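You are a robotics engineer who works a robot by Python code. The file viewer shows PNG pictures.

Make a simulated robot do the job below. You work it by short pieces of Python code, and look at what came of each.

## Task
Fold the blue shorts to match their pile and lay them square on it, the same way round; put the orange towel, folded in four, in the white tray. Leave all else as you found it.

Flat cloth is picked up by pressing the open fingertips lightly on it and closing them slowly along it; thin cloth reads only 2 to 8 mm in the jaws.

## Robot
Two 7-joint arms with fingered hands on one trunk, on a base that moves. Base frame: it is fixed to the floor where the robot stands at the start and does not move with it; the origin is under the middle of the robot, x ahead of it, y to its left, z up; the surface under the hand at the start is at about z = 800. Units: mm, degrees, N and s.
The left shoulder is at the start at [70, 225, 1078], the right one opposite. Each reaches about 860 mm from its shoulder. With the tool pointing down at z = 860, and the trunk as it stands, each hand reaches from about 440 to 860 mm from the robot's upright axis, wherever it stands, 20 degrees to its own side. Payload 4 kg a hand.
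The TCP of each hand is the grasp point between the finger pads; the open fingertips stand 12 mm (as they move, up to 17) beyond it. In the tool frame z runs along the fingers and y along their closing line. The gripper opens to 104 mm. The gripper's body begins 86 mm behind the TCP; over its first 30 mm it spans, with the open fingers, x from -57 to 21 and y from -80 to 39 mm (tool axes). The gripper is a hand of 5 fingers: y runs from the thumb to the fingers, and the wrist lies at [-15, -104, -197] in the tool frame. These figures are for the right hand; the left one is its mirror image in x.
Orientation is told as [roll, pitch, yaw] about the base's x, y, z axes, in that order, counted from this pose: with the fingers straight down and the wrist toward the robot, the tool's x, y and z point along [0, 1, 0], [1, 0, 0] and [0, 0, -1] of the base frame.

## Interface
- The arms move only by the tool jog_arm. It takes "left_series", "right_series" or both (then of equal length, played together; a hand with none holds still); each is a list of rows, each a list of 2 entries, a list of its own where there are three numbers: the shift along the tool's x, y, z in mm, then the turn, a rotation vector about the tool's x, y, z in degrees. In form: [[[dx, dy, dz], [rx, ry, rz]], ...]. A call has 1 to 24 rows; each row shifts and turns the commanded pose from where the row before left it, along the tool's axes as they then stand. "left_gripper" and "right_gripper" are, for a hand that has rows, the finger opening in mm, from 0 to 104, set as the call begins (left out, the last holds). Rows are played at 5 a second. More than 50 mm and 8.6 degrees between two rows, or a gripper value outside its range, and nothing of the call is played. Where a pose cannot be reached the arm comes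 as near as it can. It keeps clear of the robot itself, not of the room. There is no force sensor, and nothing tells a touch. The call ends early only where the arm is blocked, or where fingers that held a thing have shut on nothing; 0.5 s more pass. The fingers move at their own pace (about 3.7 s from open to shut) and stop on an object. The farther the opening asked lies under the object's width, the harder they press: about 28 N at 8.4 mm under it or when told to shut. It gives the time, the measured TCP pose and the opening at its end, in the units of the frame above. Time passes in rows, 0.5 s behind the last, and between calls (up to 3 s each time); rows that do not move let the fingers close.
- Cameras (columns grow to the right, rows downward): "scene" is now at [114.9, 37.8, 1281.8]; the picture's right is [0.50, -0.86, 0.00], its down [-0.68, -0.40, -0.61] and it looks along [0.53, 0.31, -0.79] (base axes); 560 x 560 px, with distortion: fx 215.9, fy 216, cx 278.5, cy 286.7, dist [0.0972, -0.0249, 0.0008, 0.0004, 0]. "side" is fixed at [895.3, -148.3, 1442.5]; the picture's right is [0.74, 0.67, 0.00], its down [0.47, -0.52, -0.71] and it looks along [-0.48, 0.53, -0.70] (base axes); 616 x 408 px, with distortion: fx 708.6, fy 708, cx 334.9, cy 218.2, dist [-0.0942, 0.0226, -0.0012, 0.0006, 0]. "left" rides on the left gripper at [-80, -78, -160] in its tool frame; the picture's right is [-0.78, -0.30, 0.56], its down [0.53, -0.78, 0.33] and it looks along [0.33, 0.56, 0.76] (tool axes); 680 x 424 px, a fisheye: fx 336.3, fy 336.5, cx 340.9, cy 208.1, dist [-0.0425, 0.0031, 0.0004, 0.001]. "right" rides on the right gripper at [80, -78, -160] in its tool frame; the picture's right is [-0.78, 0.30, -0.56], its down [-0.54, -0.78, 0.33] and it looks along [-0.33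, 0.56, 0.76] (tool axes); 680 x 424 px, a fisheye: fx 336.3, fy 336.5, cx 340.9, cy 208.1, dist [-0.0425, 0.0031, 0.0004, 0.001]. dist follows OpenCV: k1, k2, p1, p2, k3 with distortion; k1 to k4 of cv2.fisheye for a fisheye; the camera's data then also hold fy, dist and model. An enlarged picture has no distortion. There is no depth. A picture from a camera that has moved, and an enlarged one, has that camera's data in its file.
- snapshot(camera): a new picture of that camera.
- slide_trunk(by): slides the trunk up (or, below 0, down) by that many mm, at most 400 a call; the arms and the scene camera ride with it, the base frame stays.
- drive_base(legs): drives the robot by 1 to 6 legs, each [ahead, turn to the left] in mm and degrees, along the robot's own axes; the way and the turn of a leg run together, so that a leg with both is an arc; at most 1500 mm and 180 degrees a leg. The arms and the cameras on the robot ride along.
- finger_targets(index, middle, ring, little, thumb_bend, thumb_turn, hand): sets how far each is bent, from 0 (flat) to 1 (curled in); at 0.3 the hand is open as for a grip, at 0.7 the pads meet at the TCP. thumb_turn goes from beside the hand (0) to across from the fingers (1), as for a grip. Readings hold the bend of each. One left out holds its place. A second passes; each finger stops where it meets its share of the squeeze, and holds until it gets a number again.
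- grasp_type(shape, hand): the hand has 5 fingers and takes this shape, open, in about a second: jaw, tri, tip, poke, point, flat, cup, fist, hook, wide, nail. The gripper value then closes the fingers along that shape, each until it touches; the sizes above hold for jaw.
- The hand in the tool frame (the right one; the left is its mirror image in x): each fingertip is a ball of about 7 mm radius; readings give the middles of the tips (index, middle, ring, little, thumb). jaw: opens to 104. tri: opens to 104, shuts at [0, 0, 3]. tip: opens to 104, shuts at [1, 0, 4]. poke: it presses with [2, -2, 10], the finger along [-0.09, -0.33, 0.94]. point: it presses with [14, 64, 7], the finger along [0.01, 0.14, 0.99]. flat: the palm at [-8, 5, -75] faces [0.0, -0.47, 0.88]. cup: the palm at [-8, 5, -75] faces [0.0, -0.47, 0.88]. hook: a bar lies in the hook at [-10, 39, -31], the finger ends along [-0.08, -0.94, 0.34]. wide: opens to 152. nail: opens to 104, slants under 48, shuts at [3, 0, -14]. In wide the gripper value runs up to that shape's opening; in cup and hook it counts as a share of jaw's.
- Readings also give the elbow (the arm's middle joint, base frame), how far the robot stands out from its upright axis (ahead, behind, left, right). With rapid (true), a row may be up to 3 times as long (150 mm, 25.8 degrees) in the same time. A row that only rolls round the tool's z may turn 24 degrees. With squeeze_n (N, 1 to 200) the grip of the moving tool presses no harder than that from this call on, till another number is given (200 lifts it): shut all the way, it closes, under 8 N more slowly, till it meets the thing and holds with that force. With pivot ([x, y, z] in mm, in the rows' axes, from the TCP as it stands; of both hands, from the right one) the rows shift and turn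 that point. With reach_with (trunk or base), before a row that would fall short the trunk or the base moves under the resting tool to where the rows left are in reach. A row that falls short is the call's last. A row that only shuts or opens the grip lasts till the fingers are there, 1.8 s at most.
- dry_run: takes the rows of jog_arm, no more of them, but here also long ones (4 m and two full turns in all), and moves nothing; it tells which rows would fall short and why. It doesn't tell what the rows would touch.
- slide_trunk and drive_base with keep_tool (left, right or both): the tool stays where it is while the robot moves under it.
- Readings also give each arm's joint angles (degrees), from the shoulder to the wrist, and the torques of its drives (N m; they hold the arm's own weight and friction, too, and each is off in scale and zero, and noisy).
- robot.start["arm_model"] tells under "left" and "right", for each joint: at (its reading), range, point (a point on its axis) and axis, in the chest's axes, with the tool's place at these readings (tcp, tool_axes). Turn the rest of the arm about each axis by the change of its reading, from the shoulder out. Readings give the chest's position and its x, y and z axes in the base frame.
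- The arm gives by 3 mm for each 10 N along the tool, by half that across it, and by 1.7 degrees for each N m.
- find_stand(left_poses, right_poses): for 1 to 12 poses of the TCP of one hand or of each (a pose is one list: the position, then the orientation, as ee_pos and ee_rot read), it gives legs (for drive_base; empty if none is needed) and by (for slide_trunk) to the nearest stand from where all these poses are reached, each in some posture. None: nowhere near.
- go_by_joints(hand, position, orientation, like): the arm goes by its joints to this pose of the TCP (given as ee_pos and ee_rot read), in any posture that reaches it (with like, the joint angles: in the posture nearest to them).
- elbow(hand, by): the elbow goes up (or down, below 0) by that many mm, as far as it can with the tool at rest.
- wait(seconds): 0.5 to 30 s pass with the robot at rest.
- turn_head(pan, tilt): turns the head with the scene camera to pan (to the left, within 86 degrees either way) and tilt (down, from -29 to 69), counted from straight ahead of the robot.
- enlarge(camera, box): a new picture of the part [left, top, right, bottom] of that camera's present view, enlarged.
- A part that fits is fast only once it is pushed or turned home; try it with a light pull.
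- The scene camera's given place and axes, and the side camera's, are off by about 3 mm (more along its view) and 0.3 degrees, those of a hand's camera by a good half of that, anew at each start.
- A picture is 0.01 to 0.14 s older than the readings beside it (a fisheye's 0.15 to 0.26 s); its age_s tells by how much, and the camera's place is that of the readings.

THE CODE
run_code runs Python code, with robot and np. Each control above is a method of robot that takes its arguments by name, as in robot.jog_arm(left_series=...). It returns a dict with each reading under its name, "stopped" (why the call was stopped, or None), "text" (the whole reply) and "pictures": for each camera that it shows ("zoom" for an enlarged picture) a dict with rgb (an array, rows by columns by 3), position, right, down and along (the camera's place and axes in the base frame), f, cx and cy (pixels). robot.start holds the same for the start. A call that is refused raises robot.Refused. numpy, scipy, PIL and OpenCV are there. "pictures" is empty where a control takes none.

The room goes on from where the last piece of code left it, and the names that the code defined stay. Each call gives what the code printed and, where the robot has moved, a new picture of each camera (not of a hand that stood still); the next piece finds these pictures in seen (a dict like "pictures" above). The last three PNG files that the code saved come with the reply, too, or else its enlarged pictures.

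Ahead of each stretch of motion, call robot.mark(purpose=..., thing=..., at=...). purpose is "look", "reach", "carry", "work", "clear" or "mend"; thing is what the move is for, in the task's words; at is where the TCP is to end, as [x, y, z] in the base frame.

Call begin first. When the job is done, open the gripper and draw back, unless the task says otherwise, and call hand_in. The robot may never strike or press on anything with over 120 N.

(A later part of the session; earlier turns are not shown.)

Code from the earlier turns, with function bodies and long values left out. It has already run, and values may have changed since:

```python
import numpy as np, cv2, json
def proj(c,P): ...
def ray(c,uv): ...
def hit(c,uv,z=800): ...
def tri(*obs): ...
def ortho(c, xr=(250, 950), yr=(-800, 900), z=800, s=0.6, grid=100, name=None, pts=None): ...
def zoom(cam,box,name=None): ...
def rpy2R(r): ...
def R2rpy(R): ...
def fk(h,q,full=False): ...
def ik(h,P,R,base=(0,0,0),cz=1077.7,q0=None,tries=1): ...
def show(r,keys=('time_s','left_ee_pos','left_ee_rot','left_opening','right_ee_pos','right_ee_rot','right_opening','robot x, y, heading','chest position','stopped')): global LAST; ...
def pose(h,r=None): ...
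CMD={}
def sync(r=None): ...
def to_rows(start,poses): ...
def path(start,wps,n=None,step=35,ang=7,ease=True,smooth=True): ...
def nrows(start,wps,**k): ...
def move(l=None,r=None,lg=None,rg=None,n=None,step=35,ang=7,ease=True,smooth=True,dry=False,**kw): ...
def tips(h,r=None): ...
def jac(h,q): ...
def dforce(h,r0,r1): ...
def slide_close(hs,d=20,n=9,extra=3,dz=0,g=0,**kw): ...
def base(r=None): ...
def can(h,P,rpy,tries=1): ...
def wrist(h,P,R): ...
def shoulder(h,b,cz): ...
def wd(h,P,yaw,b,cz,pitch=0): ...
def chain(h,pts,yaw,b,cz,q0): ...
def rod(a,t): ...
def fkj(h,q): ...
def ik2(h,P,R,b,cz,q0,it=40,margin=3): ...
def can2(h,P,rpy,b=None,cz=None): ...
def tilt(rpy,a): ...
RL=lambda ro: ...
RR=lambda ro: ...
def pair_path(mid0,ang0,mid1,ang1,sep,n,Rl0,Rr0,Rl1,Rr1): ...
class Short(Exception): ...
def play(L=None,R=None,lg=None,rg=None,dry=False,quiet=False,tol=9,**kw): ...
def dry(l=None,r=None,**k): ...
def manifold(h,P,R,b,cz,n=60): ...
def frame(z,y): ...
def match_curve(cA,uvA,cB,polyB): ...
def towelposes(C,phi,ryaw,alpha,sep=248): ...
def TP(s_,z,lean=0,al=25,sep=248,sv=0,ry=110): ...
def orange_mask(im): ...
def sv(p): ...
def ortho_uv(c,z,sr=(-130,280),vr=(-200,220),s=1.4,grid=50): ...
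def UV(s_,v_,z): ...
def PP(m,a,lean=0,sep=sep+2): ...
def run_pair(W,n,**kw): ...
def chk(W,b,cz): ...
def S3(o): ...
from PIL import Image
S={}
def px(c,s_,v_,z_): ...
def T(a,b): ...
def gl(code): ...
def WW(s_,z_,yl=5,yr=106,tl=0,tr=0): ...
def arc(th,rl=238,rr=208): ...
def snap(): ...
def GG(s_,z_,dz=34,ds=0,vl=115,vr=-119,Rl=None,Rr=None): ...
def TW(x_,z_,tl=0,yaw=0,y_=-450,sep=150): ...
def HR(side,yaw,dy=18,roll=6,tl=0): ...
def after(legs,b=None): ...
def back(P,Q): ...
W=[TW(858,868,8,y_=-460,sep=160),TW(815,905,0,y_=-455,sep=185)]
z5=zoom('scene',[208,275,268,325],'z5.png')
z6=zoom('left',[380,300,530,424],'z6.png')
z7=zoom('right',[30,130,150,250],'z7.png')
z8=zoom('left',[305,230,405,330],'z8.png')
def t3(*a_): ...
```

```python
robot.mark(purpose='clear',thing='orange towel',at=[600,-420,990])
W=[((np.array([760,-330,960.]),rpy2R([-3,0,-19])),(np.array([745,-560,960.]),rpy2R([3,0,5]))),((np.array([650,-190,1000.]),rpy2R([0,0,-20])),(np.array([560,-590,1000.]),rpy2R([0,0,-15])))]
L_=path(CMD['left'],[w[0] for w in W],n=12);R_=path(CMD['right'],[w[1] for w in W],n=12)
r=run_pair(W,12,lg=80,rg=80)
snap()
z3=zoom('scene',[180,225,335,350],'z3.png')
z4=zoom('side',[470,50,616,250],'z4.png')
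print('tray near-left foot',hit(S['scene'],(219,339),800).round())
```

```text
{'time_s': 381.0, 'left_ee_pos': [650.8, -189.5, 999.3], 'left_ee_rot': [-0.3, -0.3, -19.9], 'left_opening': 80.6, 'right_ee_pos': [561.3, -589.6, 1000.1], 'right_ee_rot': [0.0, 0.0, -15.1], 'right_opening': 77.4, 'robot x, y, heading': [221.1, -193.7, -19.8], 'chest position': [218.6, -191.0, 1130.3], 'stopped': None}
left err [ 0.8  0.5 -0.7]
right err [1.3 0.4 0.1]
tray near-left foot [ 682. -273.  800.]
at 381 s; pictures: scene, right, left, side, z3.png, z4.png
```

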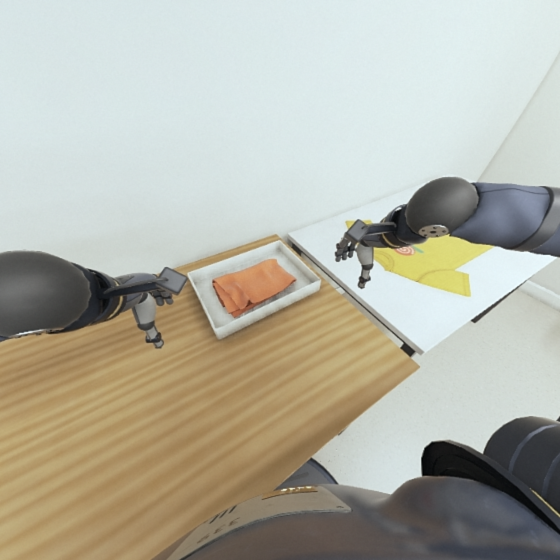

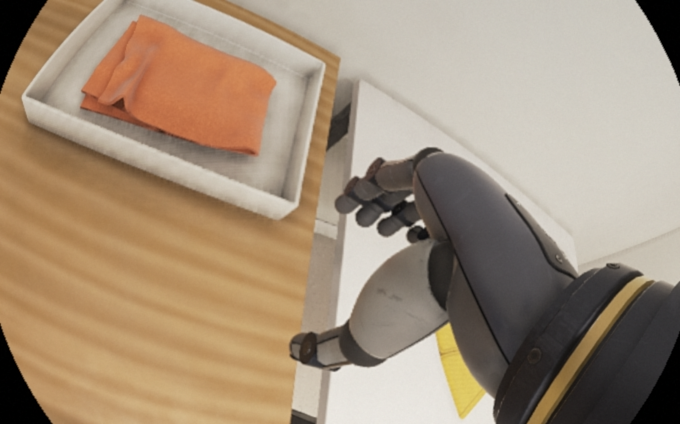

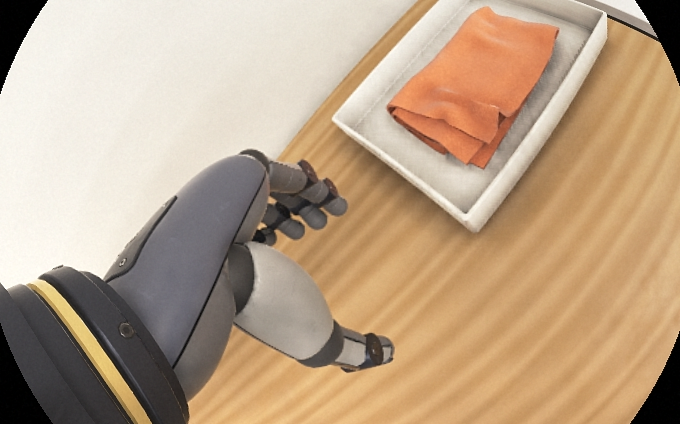

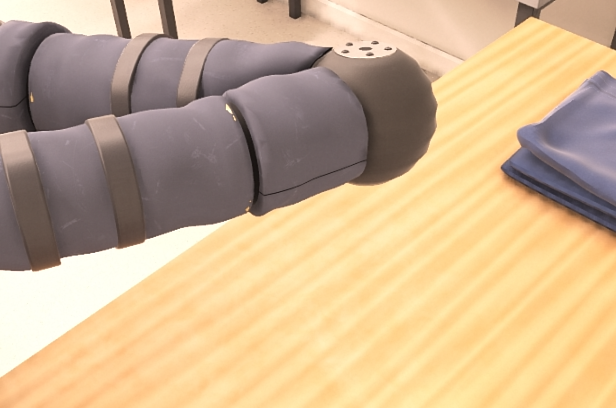

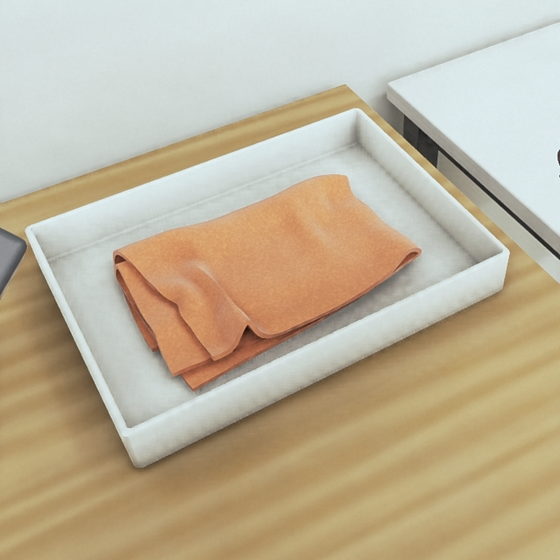

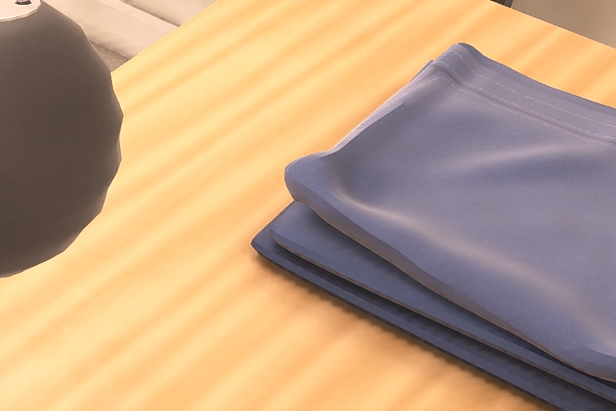

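```python
for q in [(127,432),(509,249),(358,107),(26,228)]: print('rim',hit(z3,q,852).round())
z7=zoom('right',[65,0,290,175],'z7.png')
z6=zoom('left',[375,0,570,180],'z6.png')
```

```text
rim [ 679. -274.  852.]
rim [ 679. -625.  852.]
rim [ 930. -627.  852.]
rim [ 930. -274.  852.]
at 381 s; pictures: z7.png, z6.png
```

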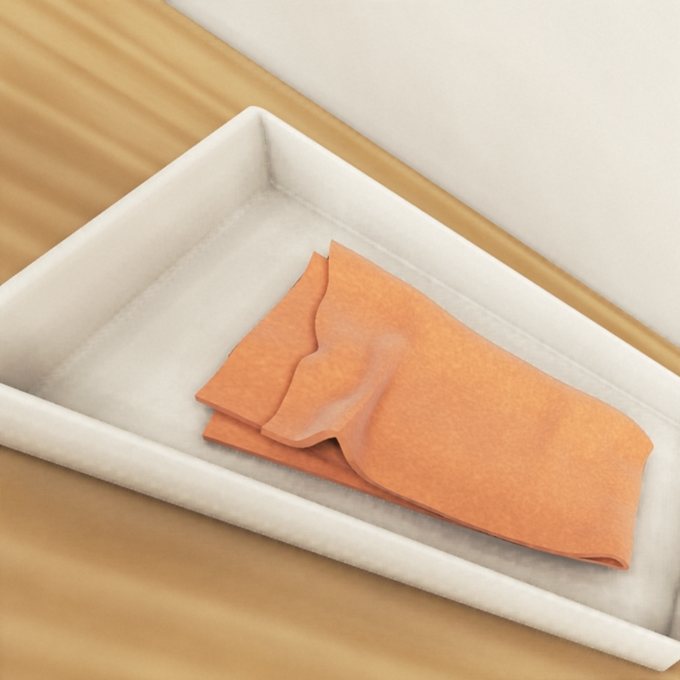

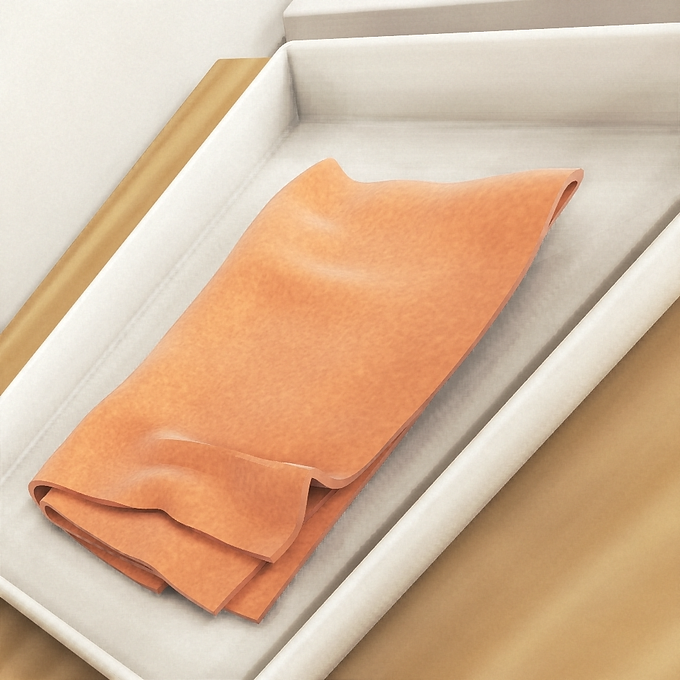

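Request:
hand_in()

```text
Handed in.
```

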